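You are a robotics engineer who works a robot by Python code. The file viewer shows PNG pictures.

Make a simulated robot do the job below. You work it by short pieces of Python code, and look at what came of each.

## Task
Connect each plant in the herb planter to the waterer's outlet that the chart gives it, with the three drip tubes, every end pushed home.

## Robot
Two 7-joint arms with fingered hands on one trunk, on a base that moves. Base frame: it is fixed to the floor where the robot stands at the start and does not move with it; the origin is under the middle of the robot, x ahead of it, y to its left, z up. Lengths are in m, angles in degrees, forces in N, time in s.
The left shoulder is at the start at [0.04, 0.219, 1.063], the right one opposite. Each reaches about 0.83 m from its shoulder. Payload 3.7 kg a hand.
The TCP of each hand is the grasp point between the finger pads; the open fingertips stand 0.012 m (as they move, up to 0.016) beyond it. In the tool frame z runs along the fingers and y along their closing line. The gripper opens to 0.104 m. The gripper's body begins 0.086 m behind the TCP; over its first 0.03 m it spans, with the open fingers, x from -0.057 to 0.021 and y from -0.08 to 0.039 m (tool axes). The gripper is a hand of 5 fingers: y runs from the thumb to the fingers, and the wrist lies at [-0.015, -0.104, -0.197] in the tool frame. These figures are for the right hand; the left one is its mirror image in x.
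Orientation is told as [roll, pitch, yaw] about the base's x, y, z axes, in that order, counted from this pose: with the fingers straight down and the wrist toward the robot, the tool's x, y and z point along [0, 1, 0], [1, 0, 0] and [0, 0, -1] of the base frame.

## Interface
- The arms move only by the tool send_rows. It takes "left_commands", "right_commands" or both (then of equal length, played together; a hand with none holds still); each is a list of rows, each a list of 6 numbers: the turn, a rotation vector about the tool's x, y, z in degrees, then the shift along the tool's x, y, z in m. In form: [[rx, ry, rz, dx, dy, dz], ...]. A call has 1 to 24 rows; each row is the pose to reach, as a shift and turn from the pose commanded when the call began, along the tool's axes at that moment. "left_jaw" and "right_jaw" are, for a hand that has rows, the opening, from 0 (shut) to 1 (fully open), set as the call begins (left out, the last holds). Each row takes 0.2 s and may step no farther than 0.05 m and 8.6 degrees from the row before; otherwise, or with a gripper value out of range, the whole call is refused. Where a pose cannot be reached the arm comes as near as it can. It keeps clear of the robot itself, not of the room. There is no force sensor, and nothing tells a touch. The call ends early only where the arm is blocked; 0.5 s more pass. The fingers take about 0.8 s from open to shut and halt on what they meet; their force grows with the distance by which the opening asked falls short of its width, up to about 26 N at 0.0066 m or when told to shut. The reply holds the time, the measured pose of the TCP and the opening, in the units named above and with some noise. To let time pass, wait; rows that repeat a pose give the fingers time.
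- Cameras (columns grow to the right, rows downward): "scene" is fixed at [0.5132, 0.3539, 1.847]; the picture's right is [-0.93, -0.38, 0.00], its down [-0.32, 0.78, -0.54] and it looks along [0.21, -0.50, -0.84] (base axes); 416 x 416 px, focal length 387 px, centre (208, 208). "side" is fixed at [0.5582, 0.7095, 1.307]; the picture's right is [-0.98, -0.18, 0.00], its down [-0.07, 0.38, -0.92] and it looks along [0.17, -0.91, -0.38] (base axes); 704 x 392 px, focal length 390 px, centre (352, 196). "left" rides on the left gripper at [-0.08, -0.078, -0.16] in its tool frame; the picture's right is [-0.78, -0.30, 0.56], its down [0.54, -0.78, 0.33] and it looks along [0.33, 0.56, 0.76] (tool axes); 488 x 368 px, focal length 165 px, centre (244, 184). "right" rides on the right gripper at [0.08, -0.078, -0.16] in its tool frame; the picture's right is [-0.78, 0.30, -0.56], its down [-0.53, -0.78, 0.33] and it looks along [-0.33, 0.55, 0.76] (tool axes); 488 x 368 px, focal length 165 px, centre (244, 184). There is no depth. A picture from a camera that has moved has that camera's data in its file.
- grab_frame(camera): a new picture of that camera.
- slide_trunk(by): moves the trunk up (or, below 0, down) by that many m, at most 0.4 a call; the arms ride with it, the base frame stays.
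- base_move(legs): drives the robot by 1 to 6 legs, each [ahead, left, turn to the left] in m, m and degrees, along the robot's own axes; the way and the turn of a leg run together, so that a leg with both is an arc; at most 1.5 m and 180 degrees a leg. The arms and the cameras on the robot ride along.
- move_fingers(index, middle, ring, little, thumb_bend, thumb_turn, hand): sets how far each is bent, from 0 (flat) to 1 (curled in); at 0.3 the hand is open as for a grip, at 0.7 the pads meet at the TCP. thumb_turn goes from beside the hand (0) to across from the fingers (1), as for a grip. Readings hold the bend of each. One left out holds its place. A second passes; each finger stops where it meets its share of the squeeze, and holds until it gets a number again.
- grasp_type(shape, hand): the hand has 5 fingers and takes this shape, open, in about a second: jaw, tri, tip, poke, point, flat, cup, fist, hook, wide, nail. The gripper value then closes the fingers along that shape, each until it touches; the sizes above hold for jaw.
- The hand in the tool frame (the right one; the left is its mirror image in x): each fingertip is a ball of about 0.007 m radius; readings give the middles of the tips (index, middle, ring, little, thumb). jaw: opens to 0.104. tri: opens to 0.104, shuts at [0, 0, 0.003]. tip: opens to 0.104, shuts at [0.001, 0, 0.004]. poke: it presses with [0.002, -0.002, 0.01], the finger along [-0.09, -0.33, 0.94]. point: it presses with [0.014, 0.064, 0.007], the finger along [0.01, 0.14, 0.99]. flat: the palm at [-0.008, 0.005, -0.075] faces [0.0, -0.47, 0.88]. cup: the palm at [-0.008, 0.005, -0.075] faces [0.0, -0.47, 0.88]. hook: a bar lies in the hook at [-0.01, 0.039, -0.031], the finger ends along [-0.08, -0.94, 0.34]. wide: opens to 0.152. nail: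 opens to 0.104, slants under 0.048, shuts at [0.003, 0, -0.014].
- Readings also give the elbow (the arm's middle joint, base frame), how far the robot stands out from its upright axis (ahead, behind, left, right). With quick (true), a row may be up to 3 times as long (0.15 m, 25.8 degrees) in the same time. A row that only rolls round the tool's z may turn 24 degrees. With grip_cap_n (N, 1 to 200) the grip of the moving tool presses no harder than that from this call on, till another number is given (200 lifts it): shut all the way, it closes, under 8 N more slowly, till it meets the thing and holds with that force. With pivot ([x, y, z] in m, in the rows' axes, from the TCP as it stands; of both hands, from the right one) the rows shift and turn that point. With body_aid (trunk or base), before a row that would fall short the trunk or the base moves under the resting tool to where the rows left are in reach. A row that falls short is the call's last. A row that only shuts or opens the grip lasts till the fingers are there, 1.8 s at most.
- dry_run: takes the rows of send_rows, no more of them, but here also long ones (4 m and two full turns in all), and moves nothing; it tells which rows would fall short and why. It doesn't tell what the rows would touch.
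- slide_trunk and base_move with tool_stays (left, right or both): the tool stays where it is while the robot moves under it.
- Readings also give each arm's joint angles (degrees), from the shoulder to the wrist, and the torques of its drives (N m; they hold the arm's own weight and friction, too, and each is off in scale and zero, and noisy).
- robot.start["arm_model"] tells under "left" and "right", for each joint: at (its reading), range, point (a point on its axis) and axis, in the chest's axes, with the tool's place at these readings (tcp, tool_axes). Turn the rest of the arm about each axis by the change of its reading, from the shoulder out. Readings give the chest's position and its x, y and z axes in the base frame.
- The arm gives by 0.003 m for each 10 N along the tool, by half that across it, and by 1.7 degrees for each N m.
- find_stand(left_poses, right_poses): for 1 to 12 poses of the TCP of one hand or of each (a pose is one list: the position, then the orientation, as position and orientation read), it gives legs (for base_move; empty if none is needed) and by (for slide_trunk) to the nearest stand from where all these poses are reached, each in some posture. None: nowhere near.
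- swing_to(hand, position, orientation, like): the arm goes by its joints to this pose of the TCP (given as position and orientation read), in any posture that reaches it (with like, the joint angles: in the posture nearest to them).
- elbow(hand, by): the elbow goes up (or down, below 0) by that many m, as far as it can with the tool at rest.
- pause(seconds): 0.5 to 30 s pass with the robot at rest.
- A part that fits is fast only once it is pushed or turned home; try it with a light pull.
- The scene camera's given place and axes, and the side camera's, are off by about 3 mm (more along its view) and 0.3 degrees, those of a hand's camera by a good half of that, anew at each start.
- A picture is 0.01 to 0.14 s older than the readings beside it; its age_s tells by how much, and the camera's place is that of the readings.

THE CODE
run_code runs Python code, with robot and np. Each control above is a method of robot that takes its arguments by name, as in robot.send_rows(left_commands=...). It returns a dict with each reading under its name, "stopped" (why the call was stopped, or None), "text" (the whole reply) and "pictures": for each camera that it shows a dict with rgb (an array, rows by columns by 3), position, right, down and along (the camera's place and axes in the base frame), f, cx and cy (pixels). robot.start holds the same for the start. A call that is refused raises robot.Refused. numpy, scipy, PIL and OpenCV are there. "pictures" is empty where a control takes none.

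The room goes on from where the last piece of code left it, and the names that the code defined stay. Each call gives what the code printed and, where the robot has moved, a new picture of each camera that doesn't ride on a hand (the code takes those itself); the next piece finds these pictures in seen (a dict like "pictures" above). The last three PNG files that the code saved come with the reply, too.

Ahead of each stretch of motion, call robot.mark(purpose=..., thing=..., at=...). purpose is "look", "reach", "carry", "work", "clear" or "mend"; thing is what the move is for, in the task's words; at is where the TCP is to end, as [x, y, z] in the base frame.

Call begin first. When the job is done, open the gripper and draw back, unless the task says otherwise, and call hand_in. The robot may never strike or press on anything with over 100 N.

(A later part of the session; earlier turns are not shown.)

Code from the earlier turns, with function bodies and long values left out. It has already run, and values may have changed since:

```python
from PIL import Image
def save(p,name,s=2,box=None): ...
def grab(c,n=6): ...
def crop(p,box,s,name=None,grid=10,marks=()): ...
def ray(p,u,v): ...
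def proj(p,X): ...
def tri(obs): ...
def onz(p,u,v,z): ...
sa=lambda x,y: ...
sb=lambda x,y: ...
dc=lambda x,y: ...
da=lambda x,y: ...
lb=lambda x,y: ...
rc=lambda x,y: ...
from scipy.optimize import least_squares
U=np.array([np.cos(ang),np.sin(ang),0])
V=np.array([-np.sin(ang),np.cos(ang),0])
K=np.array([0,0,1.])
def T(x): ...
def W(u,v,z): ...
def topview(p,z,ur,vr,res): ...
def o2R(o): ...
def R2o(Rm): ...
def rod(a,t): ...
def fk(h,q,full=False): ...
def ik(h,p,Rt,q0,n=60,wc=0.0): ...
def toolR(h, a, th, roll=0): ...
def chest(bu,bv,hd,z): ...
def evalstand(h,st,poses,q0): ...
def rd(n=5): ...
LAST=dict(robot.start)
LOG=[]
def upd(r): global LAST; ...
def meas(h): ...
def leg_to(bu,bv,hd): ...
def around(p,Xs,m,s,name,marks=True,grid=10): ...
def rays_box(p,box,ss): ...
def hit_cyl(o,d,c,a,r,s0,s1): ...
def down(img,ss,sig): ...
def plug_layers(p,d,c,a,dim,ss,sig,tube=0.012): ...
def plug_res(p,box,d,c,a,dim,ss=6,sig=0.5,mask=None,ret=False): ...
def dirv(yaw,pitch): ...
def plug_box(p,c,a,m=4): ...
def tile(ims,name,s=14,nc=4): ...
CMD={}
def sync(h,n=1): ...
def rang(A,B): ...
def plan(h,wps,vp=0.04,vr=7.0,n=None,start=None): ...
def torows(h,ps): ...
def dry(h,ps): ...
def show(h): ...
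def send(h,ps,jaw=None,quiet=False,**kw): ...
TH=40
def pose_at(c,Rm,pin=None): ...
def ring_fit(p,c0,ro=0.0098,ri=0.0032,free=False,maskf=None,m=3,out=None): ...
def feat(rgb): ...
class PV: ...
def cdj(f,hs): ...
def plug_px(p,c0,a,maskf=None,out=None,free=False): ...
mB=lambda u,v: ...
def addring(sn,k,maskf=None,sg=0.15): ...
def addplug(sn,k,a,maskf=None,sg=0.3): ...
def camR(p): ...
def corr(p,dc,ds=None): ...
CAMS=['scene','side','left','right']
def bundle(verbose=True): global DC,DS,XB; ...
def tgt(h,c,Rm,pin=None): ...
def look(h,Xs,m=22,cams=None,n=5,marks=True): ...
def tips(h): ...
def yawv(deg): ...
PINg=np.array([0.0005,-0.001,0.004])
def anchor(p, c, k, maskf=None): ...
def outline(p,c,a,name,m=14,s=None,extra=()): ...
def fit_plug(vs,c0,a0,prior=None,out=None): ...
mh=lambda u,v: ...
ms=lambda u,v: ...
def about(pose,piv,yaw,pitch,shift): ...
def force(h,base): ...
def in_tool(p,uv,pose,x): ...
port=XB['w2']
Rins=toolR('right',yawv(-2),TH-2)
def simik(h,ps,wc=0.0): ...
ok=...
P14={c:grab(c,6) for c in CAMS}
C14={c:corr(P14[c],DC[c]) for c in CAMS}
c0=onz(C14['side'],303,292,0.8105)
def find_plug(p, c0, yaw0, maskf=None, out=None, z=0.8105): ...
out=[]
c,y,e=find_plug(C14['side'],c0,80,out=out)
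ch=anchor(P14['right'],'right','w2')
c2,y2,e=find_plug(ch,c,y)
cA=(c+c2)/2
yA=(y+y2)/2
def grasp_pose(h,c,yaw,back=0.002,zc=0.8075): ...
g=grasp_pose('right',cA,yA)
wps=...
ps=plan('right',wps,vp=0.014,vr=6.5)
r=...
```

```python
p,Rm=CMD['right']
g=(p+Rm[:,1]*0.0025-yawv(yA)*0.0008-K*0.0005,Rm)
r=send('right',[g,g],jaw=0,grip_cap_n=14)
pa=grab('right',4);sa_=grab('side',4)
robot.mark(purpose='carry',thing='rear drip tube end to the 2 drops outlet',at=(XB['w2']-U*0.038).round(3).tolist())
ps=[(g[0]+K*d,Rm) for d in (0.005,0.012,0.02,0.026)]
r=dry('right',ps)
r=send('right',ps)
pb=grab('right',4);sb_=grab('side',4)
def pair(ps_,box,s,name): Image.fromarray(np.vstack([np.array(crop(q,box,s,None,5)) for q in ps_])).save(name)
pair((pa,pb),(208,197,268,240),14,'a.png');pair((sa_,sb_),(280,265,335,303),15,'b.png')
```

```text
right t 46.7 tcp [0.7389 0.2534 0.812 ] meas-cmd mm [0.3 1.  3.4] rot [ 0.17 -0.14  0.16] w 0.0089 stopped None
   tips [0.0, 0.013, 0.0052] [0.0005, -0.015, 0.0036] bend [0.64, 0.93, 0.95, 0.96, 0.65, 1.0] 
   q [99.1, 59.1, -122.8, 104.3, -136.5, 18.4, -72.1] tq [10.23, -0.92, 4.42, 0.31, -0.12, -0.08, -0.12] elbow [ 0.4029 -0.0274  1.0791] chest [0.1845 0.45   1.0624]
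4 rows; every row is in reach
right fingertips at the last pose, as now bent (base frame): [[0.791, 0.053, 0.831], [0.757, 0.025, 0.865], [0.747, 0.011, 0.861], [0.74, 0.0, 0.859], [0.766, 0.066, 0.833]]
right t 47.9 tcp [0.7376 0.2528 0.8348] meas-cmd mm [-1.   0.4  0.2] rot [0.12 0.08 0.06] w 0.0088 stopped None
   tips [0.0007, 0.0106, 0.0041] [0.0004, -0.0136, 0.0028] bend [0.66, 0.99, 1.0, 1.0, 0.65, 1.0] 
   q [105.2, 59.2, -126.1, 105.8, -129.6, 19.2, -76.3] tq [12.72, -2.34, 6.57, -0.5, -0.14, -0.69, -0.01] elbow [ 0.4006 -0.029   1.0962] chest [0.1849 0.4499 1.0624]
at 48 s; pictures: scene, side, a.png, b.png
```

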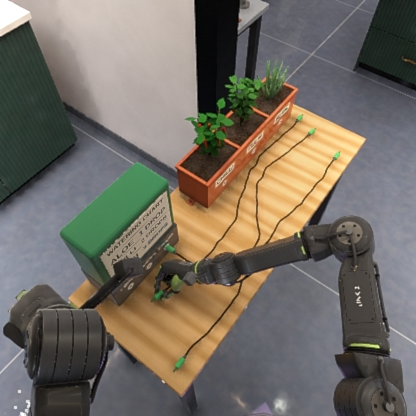

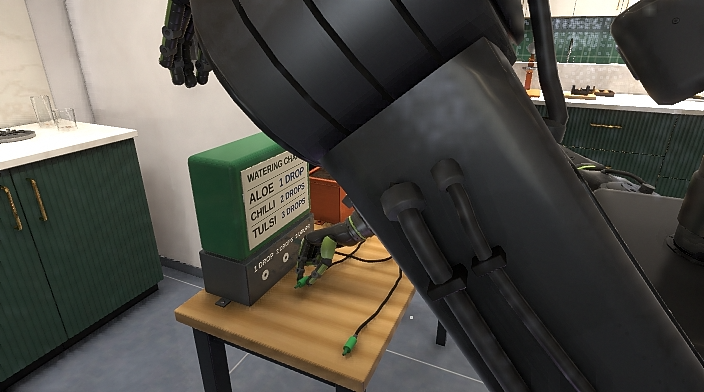

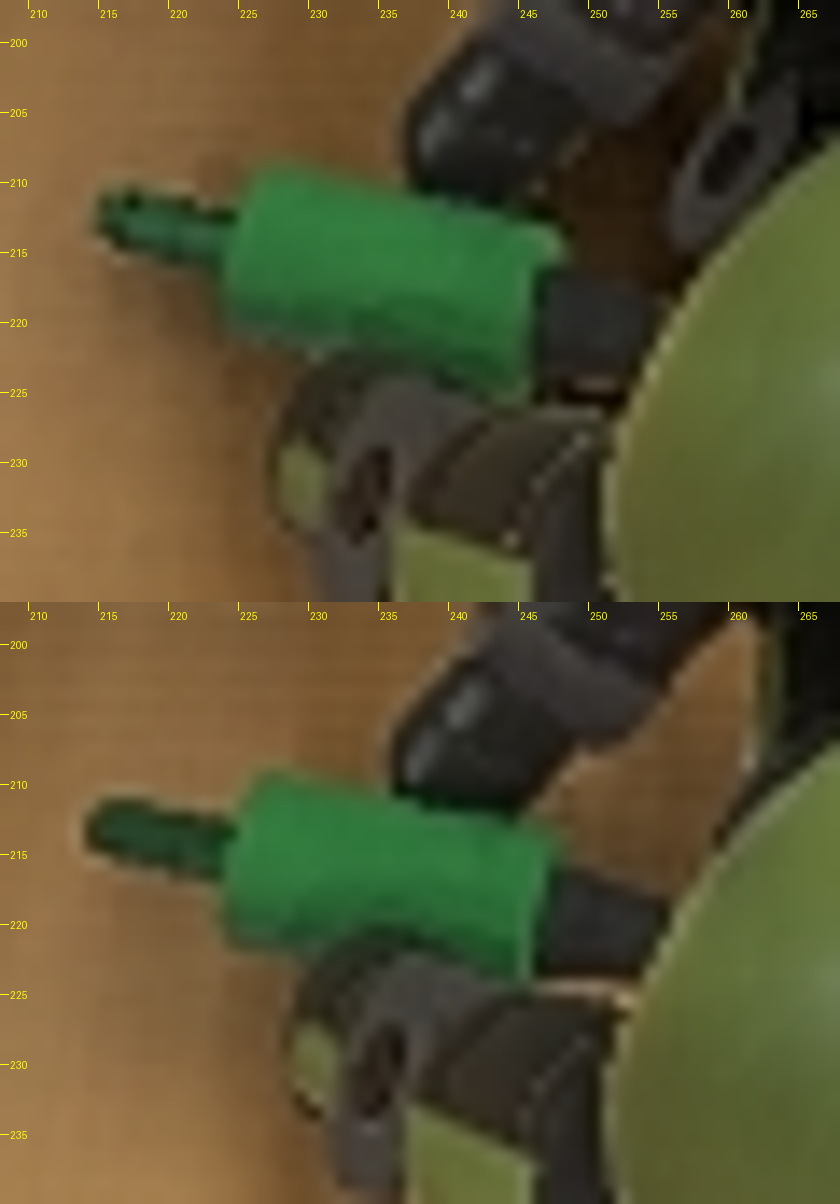

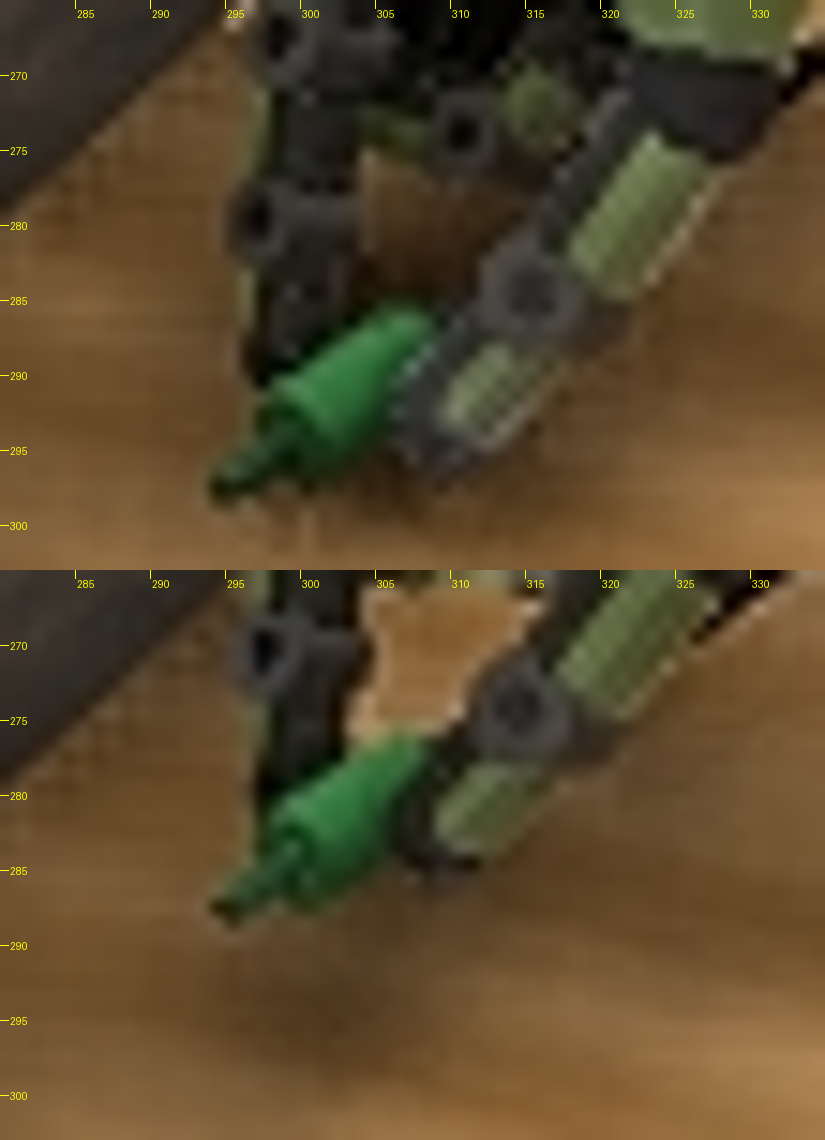

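```python
port=XB['w2']
Rins=toolR('right',yawv(-2),TH-2)
wps=[tgt('right',W(0.744,0.240,0.848),toolR('right',yawv(48),TH),PINg),tgt('right',W(0.756,0.216,0.850),toolR('right',yawv(8),TH-2),PINg),tgt('right',port-U*0.037+W(0,0.0008,-0.0005),Rins,PINg)]
ps=plan('right',wps,vp=0.03,vr=6.0)
r=dry('right',ps)
if 'every row is in reach' in r['text']:
    r=send('right',ps)
    P16=look('right',[port,port-U*0.05],m=12,cams=['right','side'],n=8,marks=False)
```

```text
15 rows; every row is in reach
right fingertips at the last pose, as now bent (base frame): [[0.798, -0.003, 0.848], [0.76, 0.025, 0.89], [0.744, 0.033, 0.885], [0.733, 0.036, 0.882], [0.805, 0.021, 0.848]]
right t 51.6 tcp [0.7706 0.2129 0.8502] meas-cmd mm [-0.2  1.4  0.6] rot [ 0.   0.1 -0. ] w 0.0003 stopped None
   tips [0.0017, 0.0052, 0.0051] [-0.0004, -0.0101, 0.003] bend [0.68, 0.95, 0.97, 0.98, 0.69, 1.0] 
   q [90.7, 34.0, -103.5, 98.4, -136.3, 102.0, -9.7] tq [15.05, -0.37, 5.54, -0.5, -0.77, 0.3, -0.04] elbow [0.5006 0.0737 1.0651] chest [0.1863 0.4516 1.0643]
a.png (194, 193, 264, 233) 15.714285714285714
b.png (273, 245, 317, 274) 25.0
at 52 s; pictures: scene, side, a.png, b.png
```

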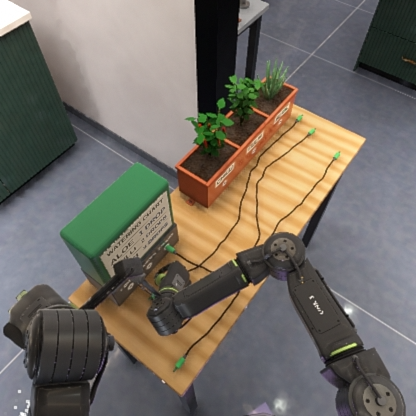

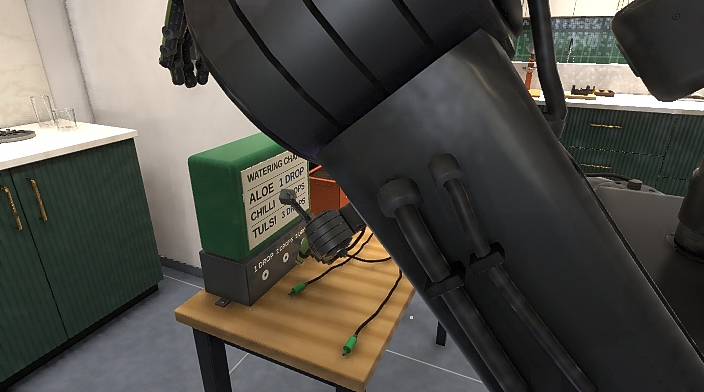

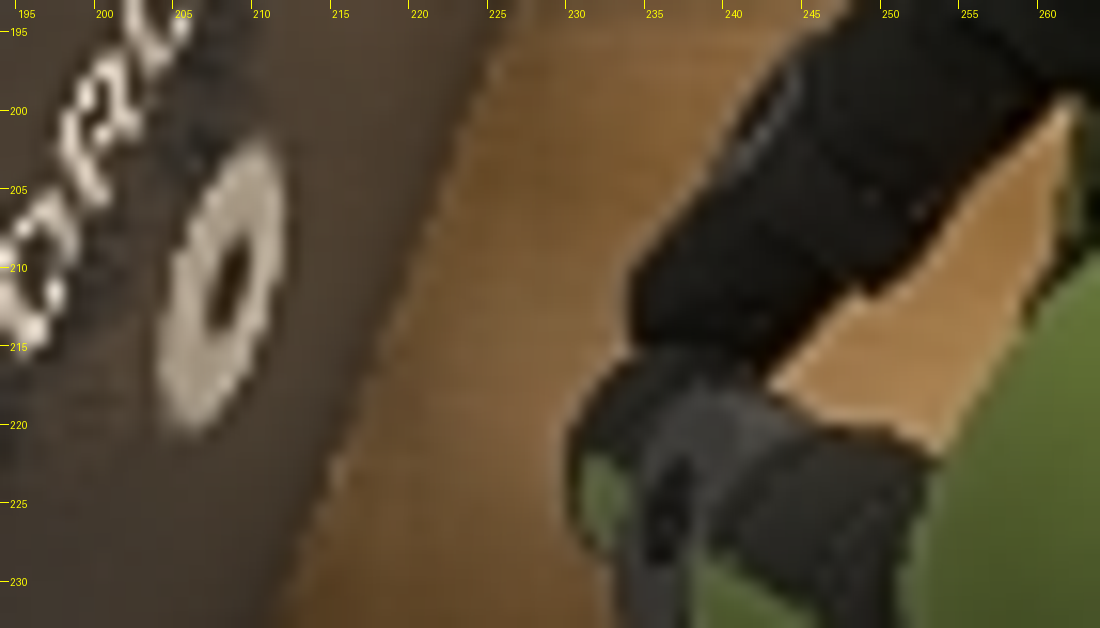

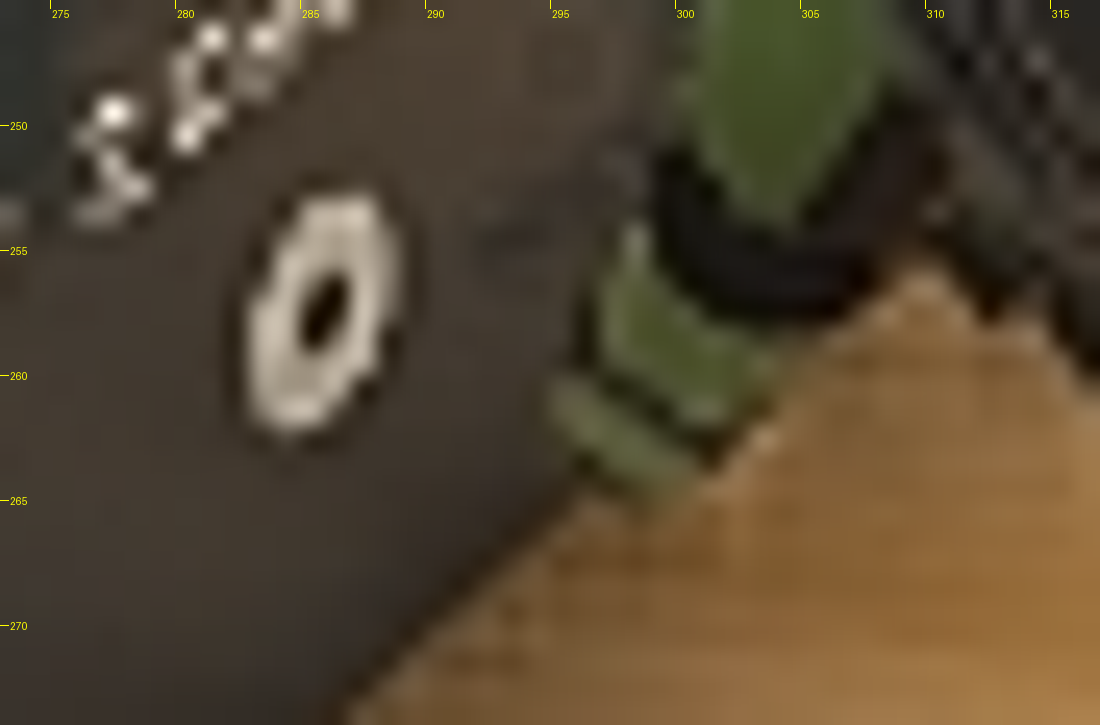

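```python
P17={c:grab(c,6) for c in CAMS}
C17={c:corr(P17[c],DC[c]) for c in CAMS}
c0=onz(C17['side'],297,289,0.8105)
c,y,e=find_plug(C17['side'],c0,70);print(T(c),y,e)
c2,y2,e=find_plug(C17['right'],c,y);print(T(c2),y2,e)
crop(C17['side'],(270,200,420,320),8,'a.png');crop(C17['scene'],(120,110,350,340),5,'b.png');crop(C17['right'],(190,60,420,330),4,'c.png')
for l in LOG[3:]: print(l['t'],l['right_grip_width'],l['right_fingertips'][0],l['right_fingertips'][4],l['right_fingertips'][1],l['right_fingertips'][2],l['right_fingertips'][3])
```

```text
[0.754  0.2542 0.8105] 72.81002203922414 1.9487650516411166
[0.7531 0.2576 0.8105] 73.72526549660105 4.514888215865235
18.4 0.0291 [0.0004, 0.0237, 0.0044] [-0.0005, -0.0234, 0.0028] [-0.009, -0.0042, -0.0467] [-0.025, -0.0069, -0.0543] [-0.0372, -0.0084, -0.0625]
19.1 0.0295 [0.0004, 0.0237, 0.0044] [-0.0005, -0.0234, 0.0028] [-0.009, -0.0042, -0.0467] [-0.025, -0.0069, -0.0543] [-0.0372, -0.0084, -0.0625]
19.8 0.0113 [0.0, 0.0131, 0.0045] [0.0009, -0.0174, 0.0037] [-0.009, -0.0042, -0.0467] [-0.025, -0.0069, -0.0543] [-0.0372, -0.0084, -0.0625]
23.9 0.0074 [0.0012, 0.0087, 0.0055] [0.0015, -0.0151, 0.0034] [-0.0086, -0.0031, -0.0584] [-0.0246, -0.0039, -0.066] [-0.0374, -0.0061, -0.0715]
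25.1 0.0074 [0.0012, 0.0087, 0.0055] [0.0015, -0.0151, 0.0034] [-0.0086, -0.0031, -0.0584] [-0.0246, -0.0039, -0.066] [-0.0374, -0.0061, -0.0715]
26.4 0.0076 [0.0007, 0.0082, 0.0038] [0.0016, -0.014, 0.0028] [-0.0086, -0.0031, -0.0584] [-0.0246, -0.0039, -0.066] [-0.0374, -0.0061, -0.0715]
27.5 0.006 [0.0007, 0.0082, 0.0038] [-0.001, -0.0135, 0.0019] [-0.0086, -0.0031, -0.0584] [-0.0246, -0.0039, -0.066] [-0.0374, -0.0061, -0.0715]
28.4 0.0052 [0.0007, 0.0082, 0.0038] [0.0006, -0.0123, 0.0017] [-0.0086, -0.0031, -0.0584] [-0.0246, -0.0039, -0.066] [-0.0374, -0.0061, -0.0715]
29.0 0.0052 [0.0007, 0.0082, 0.0038] [-0.0009, -0.0126, 0.0021] [-0.0086, -0.0031, -0.0584] [-0.0246, -0.0039, -0.066] [-0.0374, -0.0061, -0.0715]
29.9 0.0047 [0.0007, 0.0082, 0.0038] [-0.0003, -0.0129, 0.0031] [-0.0086, -0.0031, -0.0584] [-0.0246, -0.0039, -0.066] [-0.0374, -0.0061, -0.0715]
34.4 0.0238 [0.0, 0.019, 0.0041] [0.0001, -0.0197, 0.0032] [-0.0096, -0.0039, -0.0467] [-0.0258, -0.0072, -0.0562] [-0.0356, -0.0077, -0.062]
36.4 0.0218 [0.0, 0.019, 0.0041] [0.0001, -0.0197, 0.0032] [-0.0096, -0.0039, -0.0467] [-0.0258, -0.0072, -0.0562] [-0.0356, -0.0077, -0.062]
37.1 0.0217 [0.0, 0.019, 0.0041] [0.0005, -0.0197, 0.0029] [-0.0096, -0.0039, -0.0467] [-0.0258, -0.0072, -0.0562] [-0.0356, -0.0077, -0.062]
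38.4 0.0084 [0.0016, 0.0099, 0.0034] [0.0006, -0.0135, 0.0025] [-0.0096, -0.0034, -0.0518] [-0.0261, -0.0073, -0.0599] [-0.0357, -0.0084, -0.0662]
42.3 0.0001 [0.0028, 0.0036, 0.0039] [-0.0008, -0.0029, 0.0022] [-0.0089, -0.0038, -0.0508] [-0.0248, -0.0074, -0.0597] [-0.0361, -0.0096, -0.065]
45.9 0.0288 [0.0001, 0.0209, 0.0036] [0.001, -0.0224, 0.0026] [-0.0097, -0.0039, -0.0472] [-0.0254, -0.0077, -0.0549] [-0.0356, -0.0086, -0.0622]
46.7 0.0089 [0.0, 0.013, 0.0052] [0.0005, -0.015, 0.0036] [-0.0097, -0.0039, -0.0472] [-0.0254, -0.0077, -0.0549] [-0.0356, -0.0086, -0.0622]
47.9 0.0088 [0.0007, 0.0106, 0.0041] [0.0004, -0.0136, 0.0028] [-0.008, -0.0035, -0.0566] [-0.0251, -0.007, -0.0634] [-0.0358, -0.0078, -0.0687]
51.6 0.0003 [0.0017, 0.0052, 0.0051] [-0.0004, -0.0101, 0.003] [-0.0093, -0.0046, -0.0504] [-0.0248, -0.006, -0.0583] [-0.0358, -0.0081, -0.0637]
at 52 s; pictures: a.png, b.png, c.png
```

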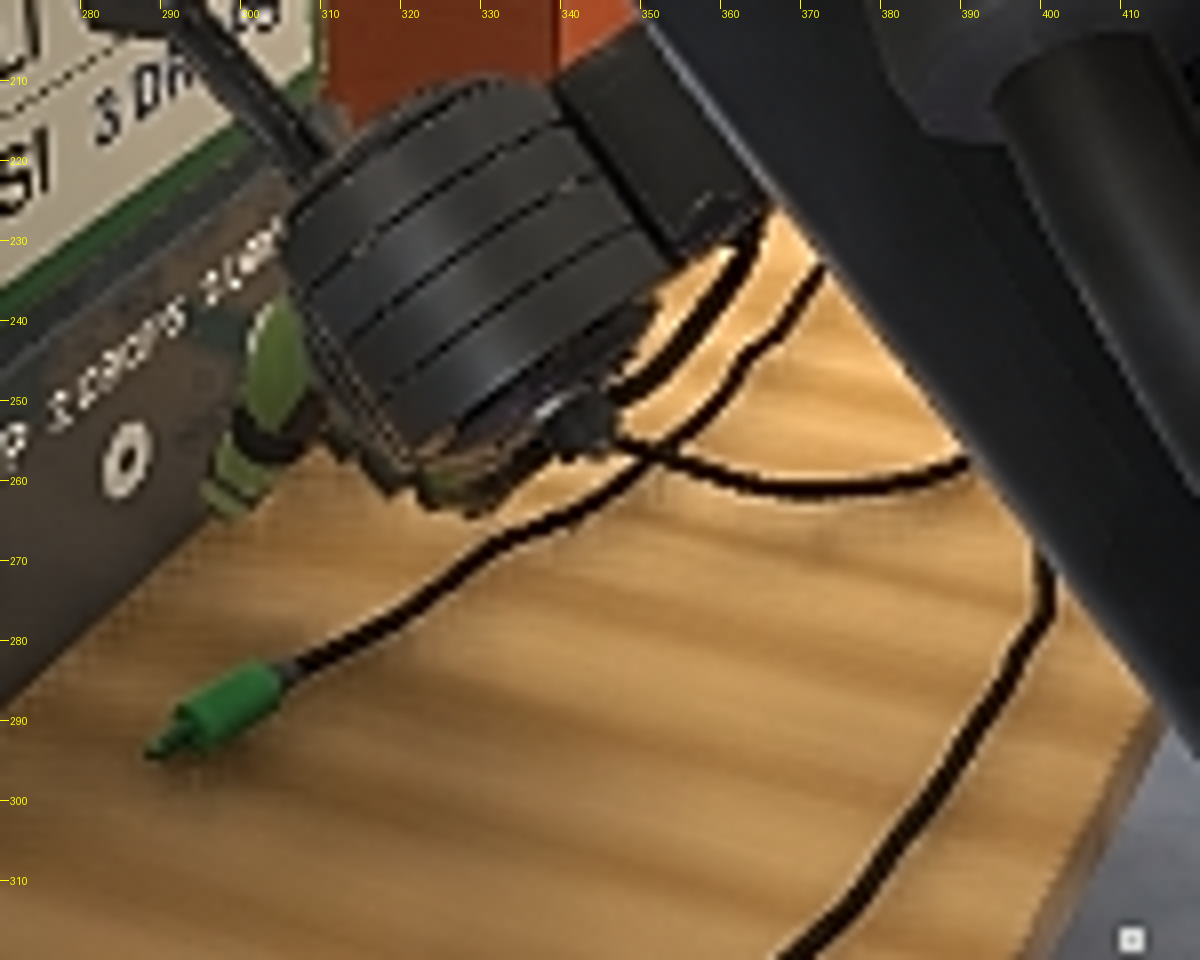

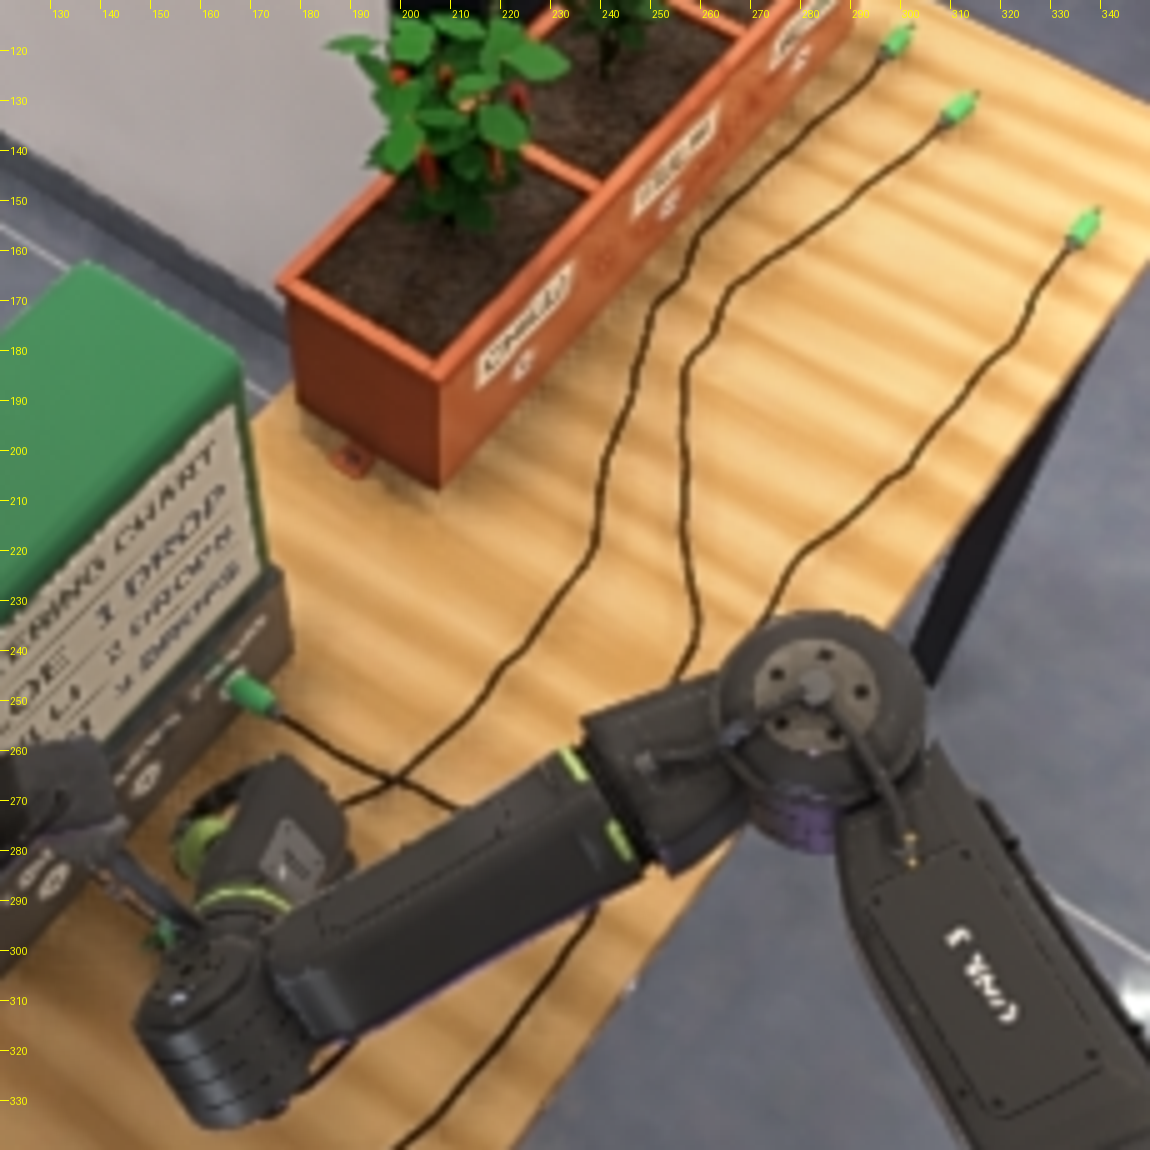

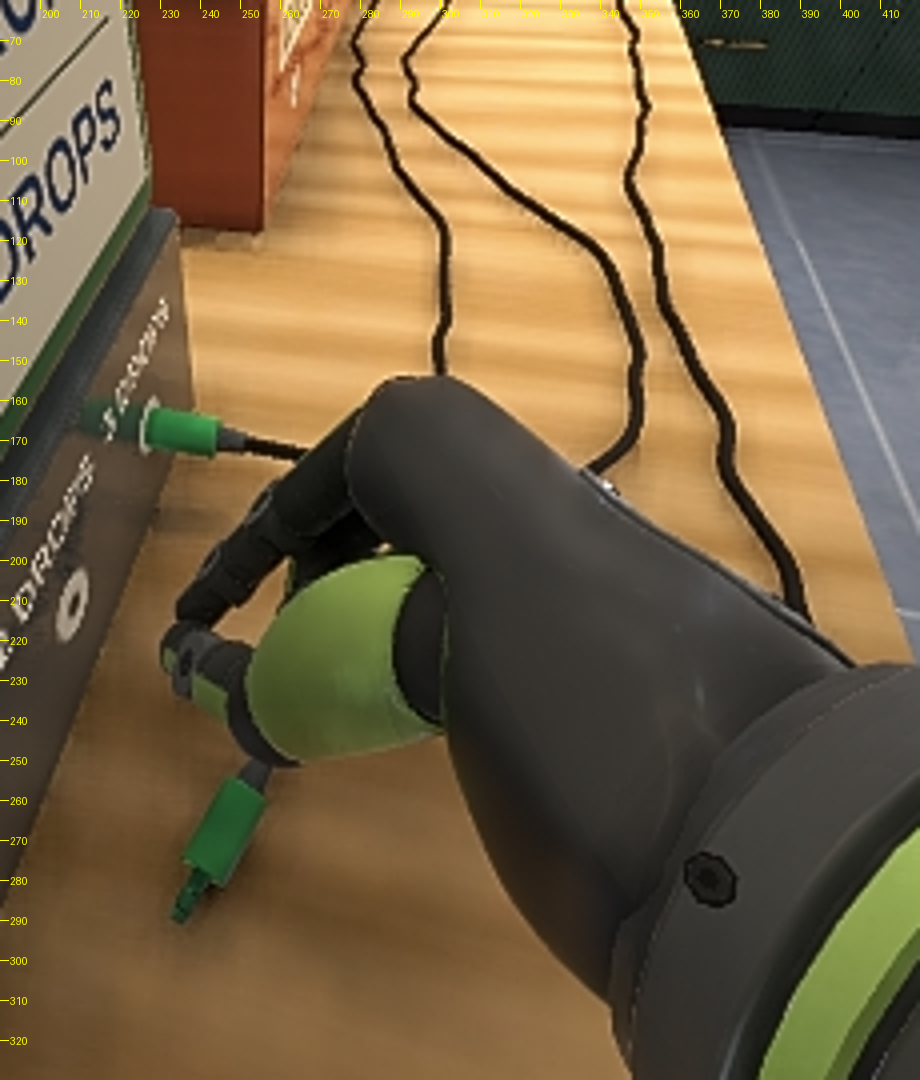

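```python
cA=(c+c2)/2;yA=(y+y2)/2;print(T(cA),yA)
TH=36
g=tgt('right',W(0.732,0.240,0.862),toolR('right',yawv(62),TH))
ps=plan('right',[g],vp=0.03,vr=7.5)
r=dry('right',ps)
robot.mark(purpose='mend',thing='rear drip tube end that slipped',at=cA.round(3).tolist())
r=send('right',ps,jaw=0.45,quiet=True)
r=upd(robot.grasp_type(shape='nail',hand='right'));show('right');print(LAST['right_fingertips'])
PINn=np.array([0.002,0,-0.012])
RA=toolR('right',yawv(yA),TH)
g=tgt('right',cA-yawv(yA)*0.002+K*0.032,RA,PINn)
ps=plan('right',[g],n=5)
r=send('right',ps,jaw=0.28);print(LAST['right_fingertips'])
P18=look('right',tips('right')+[cA],m=30,cams=['right','side'])
```

```text
[0.7535 0.2559 0.8105] 73.2676437679126
11 rows; every row is in reach
right fingertips at the last pose, as now bent (base frame): [[0.774, 0.044, 0.861], [0.74, 0.02, 0.899], [0.725, 0.009, 0.897], [0.716, 0.0, 0.895], [0.762, 0.051, 0.862]]
right t 55.1 tcp [0.7306 0.2376 0.865 ] meas-cmd mm [-0.8  0.2  1.2] rot [ 0.13 -0.18  0.  ] w 0.0983 stopped None
   tips [0.0007, 0.058, 0.003] [-0.0003, -0.0589, 0.002] bend [0.31, 0.93, 0.95, 0.96, 0.3, 0.97] 
   q [99.5, 62.4, -111.3, 115.4, -138.0, 45.7, -62.8] tq [11.61, -1.39, 6.68, -0.21, -0.56, -0.44, 0.03] elbow [ 0.3892 -0.0384  1.0862] chest [0.1852 0.4513 1.0662]
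[[0.0007, 0.058, 0.003], [-0.0091, -0.0037, -0.0472], [-0.0253, -0.007, -0.0557], [-0.0361, -0.0077, -0.0624], [-0.0003, -0.0589, 0.002]]
right t 56.6 tcp [0.7546 0.2601 0.8307] meas-cmd mm [-0.4  1.5  0.4] rot [ 0.1  -0.03  0.13] w 0.0327 stopped None
   tips [0.0016, 0.021, -0.0149] [0.0016, -0.0249, -0.015] bend [0.71, 0.93, 0.95, 0.96, 0.47, 1.0] 
   q [96.7, 56.9, -114.2, 104.7, -132.1, 30.9, -75.5] tq [12.66, -0.9, 6.94, -0.24, -0.4, -0.5, 0.05] elbow [ 0.4119 -0.0215  1.0782] chest [0.1853 0.4512 1.0662]
[[0.0016, 0.021, -0.0149], [-0.0076, -0.0049, -0.0467], [-0.0247, -0.007, -0.0552], [-0.0364, -0.0079, -0.0615], [0.0016, -0.0249, -0.015]]
a.png (199, 157, 290, 272) 9.565217391304348
b.png (261, 241, 336, 318) 14.285714285714286
at 57 s; pictures: scene, side, a.png, b.png
```

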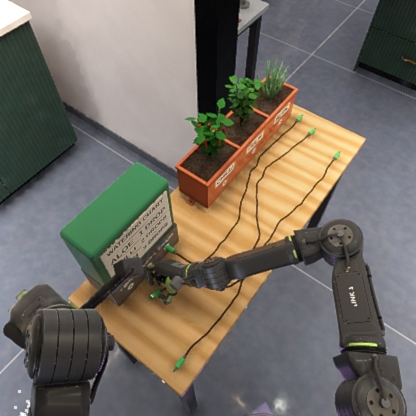

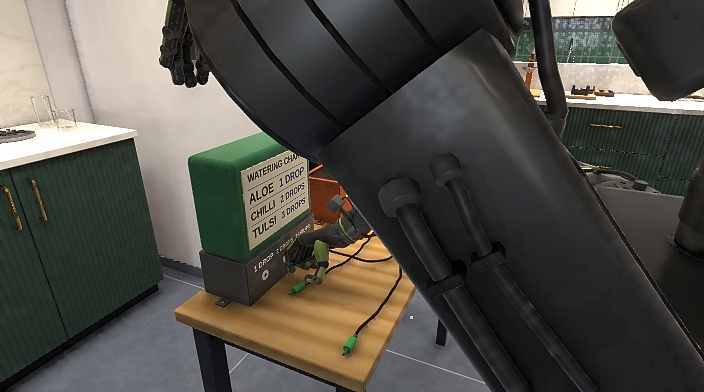

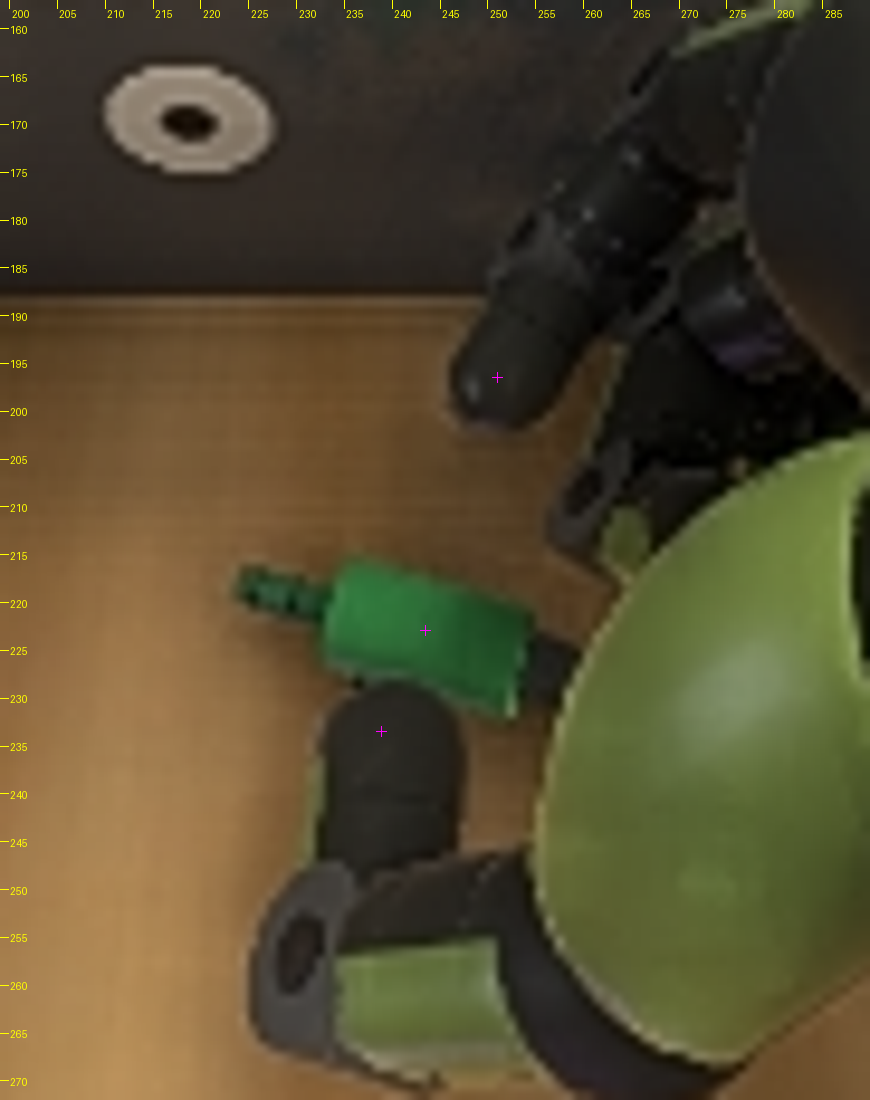

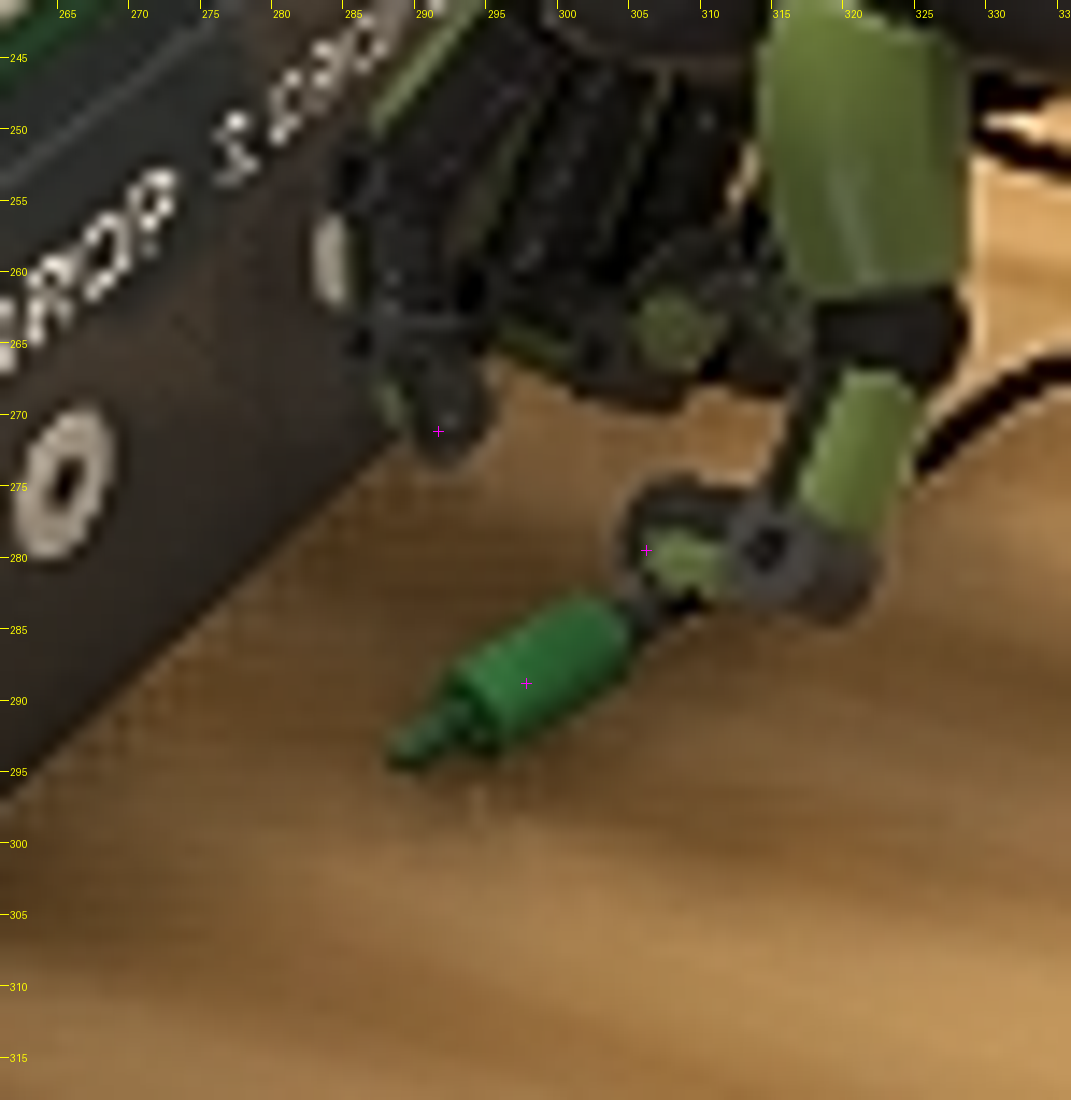

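```python
PINn=np.array([0.0016,-0.0015,-0.015])
def grasp_pose(h,c,yaw,back=0.0015,zc=0.8078):
    c=c-yawv(yaw)*back;c=np.array([c[0],c[1],zc]);return tgt(h,c,toolR(h,yawv(yaw),TH),PINn*([1,1,1] if h=='right' else [-1,1,1]))
g=grasp_pose('right',cA,yA);BASE=LAST
r=send('right',plan('right',[g],n=5));print('force',force('right',BASE),[T(t) for t in tips('right')],LAST['right_fingertips'])
P19=look('right',tips('right')+[cA],m=28,cams=['right','side'])
```

```text
right t 58.1 tcp [0.7559 0.2617 0.7966] meas-cmd mm [-1.3  1.   3.2] rot [-0.06 -0.19  0.23] w 0.0285 stopped None
   tips [0.0023, 0.0219, -0.0133] [0.0025, -0.0223, -0.0151] bend [0.7, 0.93, 0.95, 0.96, 0.5, 1.0] 
   q [90.3, 55.5, -112.3, 102.0, -139.0, 29.1, -71.8] tq [10.91, -1.01, 4.39, -0.07, -0.01, -0.42, -0.02] elbow [ 0.4197 -0.0166  1.0589] chest [0.1847 0.4515 1.0662]
force [-1.   1.2 -4.2] [array([0.7752, 0.2498, 0.8088]), array([0.7326, 0.2615, 0.8102])] [[0.0023, 0.0219, -0.0133], [-0.0095, -0.0044, -0.0471], [-0.0246, -0.0068, -0.0558], [-0.0352, -0.0083, -0.062], [0.0025, -0.0223, -0.0151]]
a.png (201, 161, 285, 269) 10.185185185185185
b.png (262, 257, 333, 320) 15.492957746478874
at 58 s; pictures: scene, side, a.png, b.png
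```

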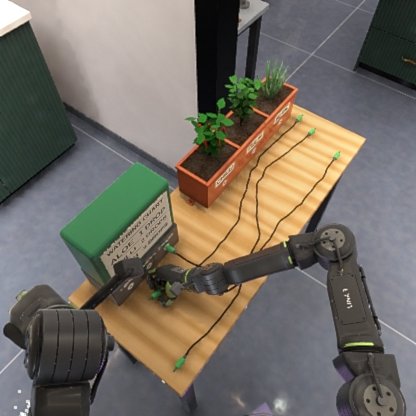

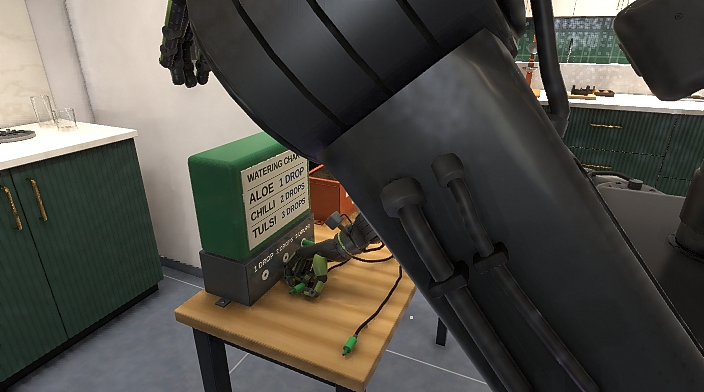

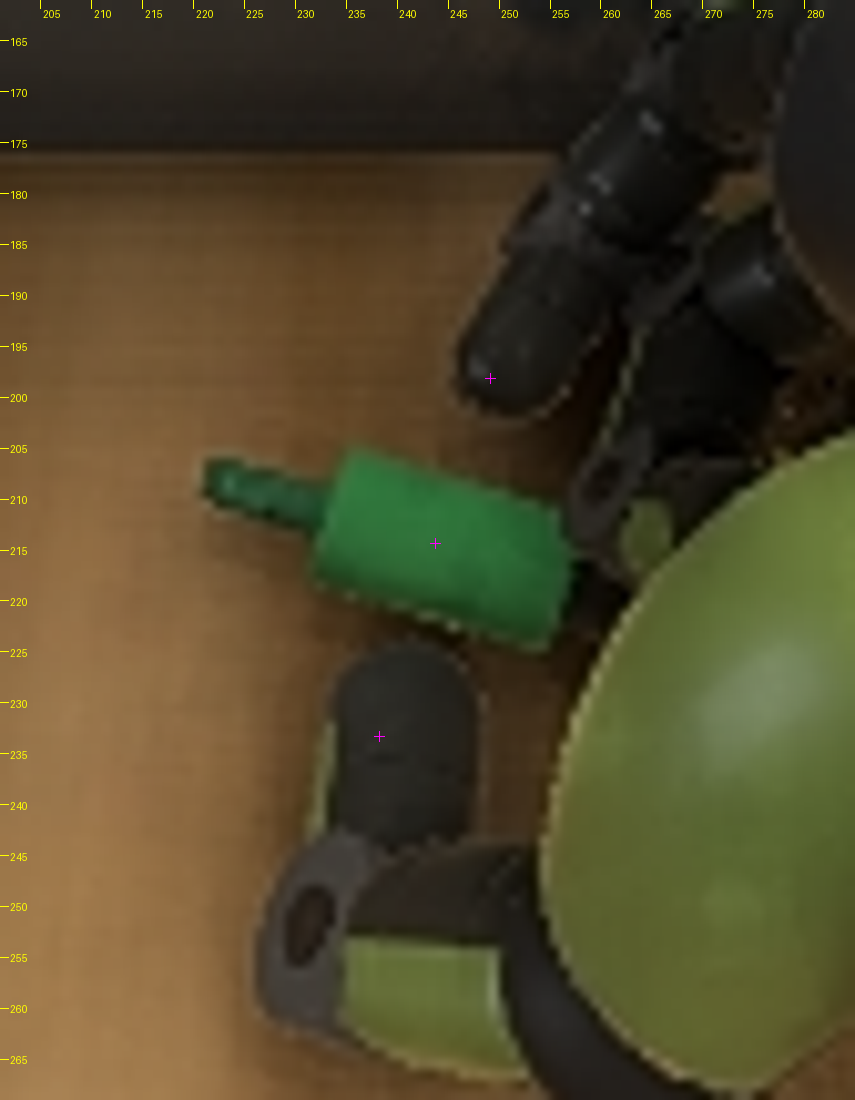

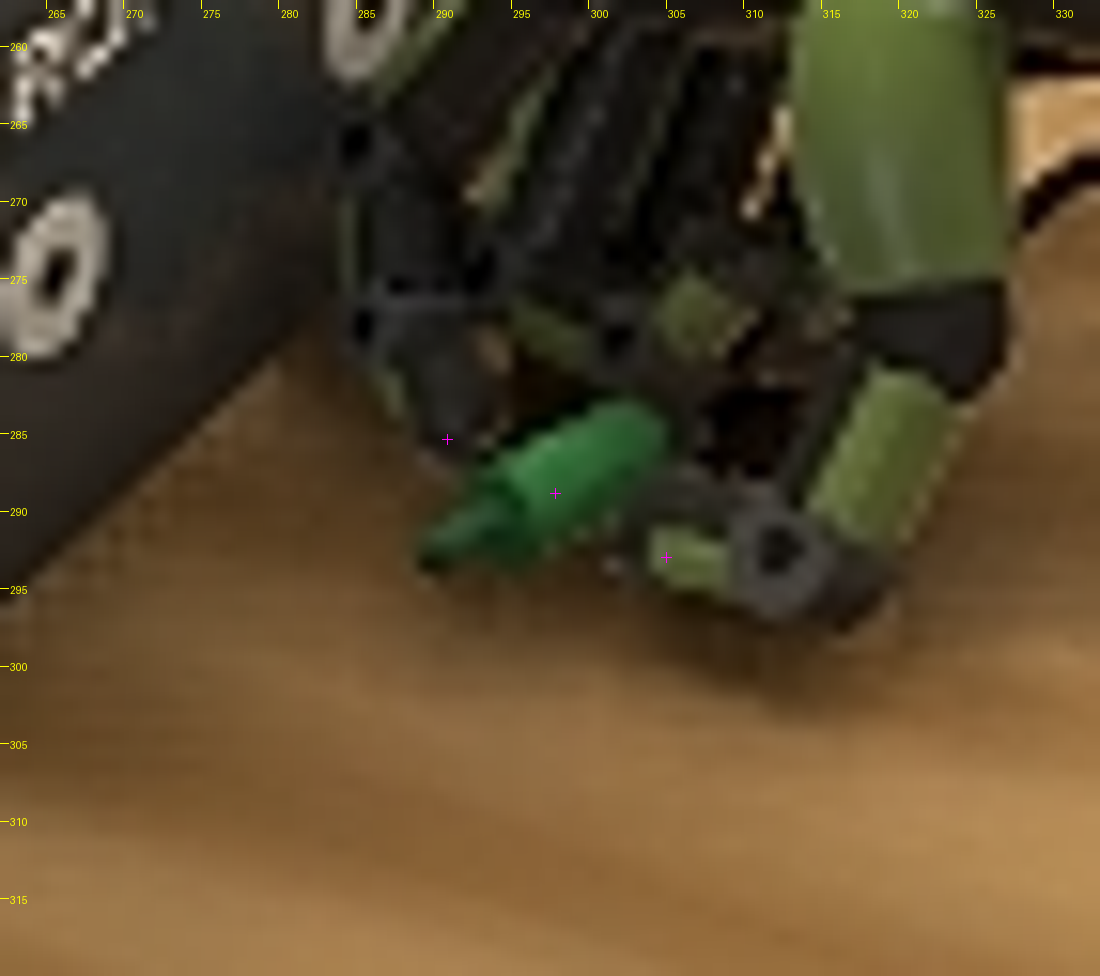

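```python
g=CMD['right']
r=send('right',[g],jaw=0,grip_cap_n=5)
pa=grab('right',4);sa_=grab('side',4)
robot.mark(purpose='carry',thing='rear drip tube end to the 1 drop outlet',at=(XB['w1']-U*0.03).round(3).tolist())
r=send('right',[(g[0]+K*d,g[1]) for d in (0.006,0.014,0.022)])
pb=grab('right',4);sb_=grab('side',4)
pair((pa,pb),(212,190,272,240),12,'a.png');pair((sa_,sb_),(275,262,330,302),15,'b.png')
```

```text
right t 59.7 tcp [0.758  0.2604 0.7972] meas-cmd mm [ 0.8 -0.3  3.8] rot [-0.06 -0.19  0.33] w 0.0092 stopped None
   tips [0.0032, 0.0099, -0.0138] [0.0033, -0.0148, -0.0149] bend [0.74, 0.96, 0.97, 0.99, 0.5, 1.0] 
   q [90.2, 55.4, -112.3, 101.7, -139.0, 28.9, -71.8] tq [10.86, -0.05, 5.2, 0.39, -0.14, -0.46, 0.09] elbow [ 0.4215 -0.0169  1.0592] chest [0.1852 0.4515 1.0662]
right t 63.3 tcp [0.7561 0.2611 0.8146] meas-cmd mm [-1.1  0.4 -0.8] rot [0.06 0.19 0.03] w 0.008 stopped None
   tips [0.0026, 0.0118, -0.0133] [0.0031, -0.0143, -0.0152] bend [0.74, 0.97, 0.99, 1.0, 0.5, 1.0] 
   q [94.5, 55.9, -114.4, 103.3, -135.2, 29.7, -73.1] tq [13.55, -0.96, 6.62, -0.42, -0.26, -0.53, -0.04] elbow [ 0.4184 -0.0188  1.0719] chest [0.1856 0.4499 1.0645]
at 63 s; pictures: scene, side, a.png, b.png
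```

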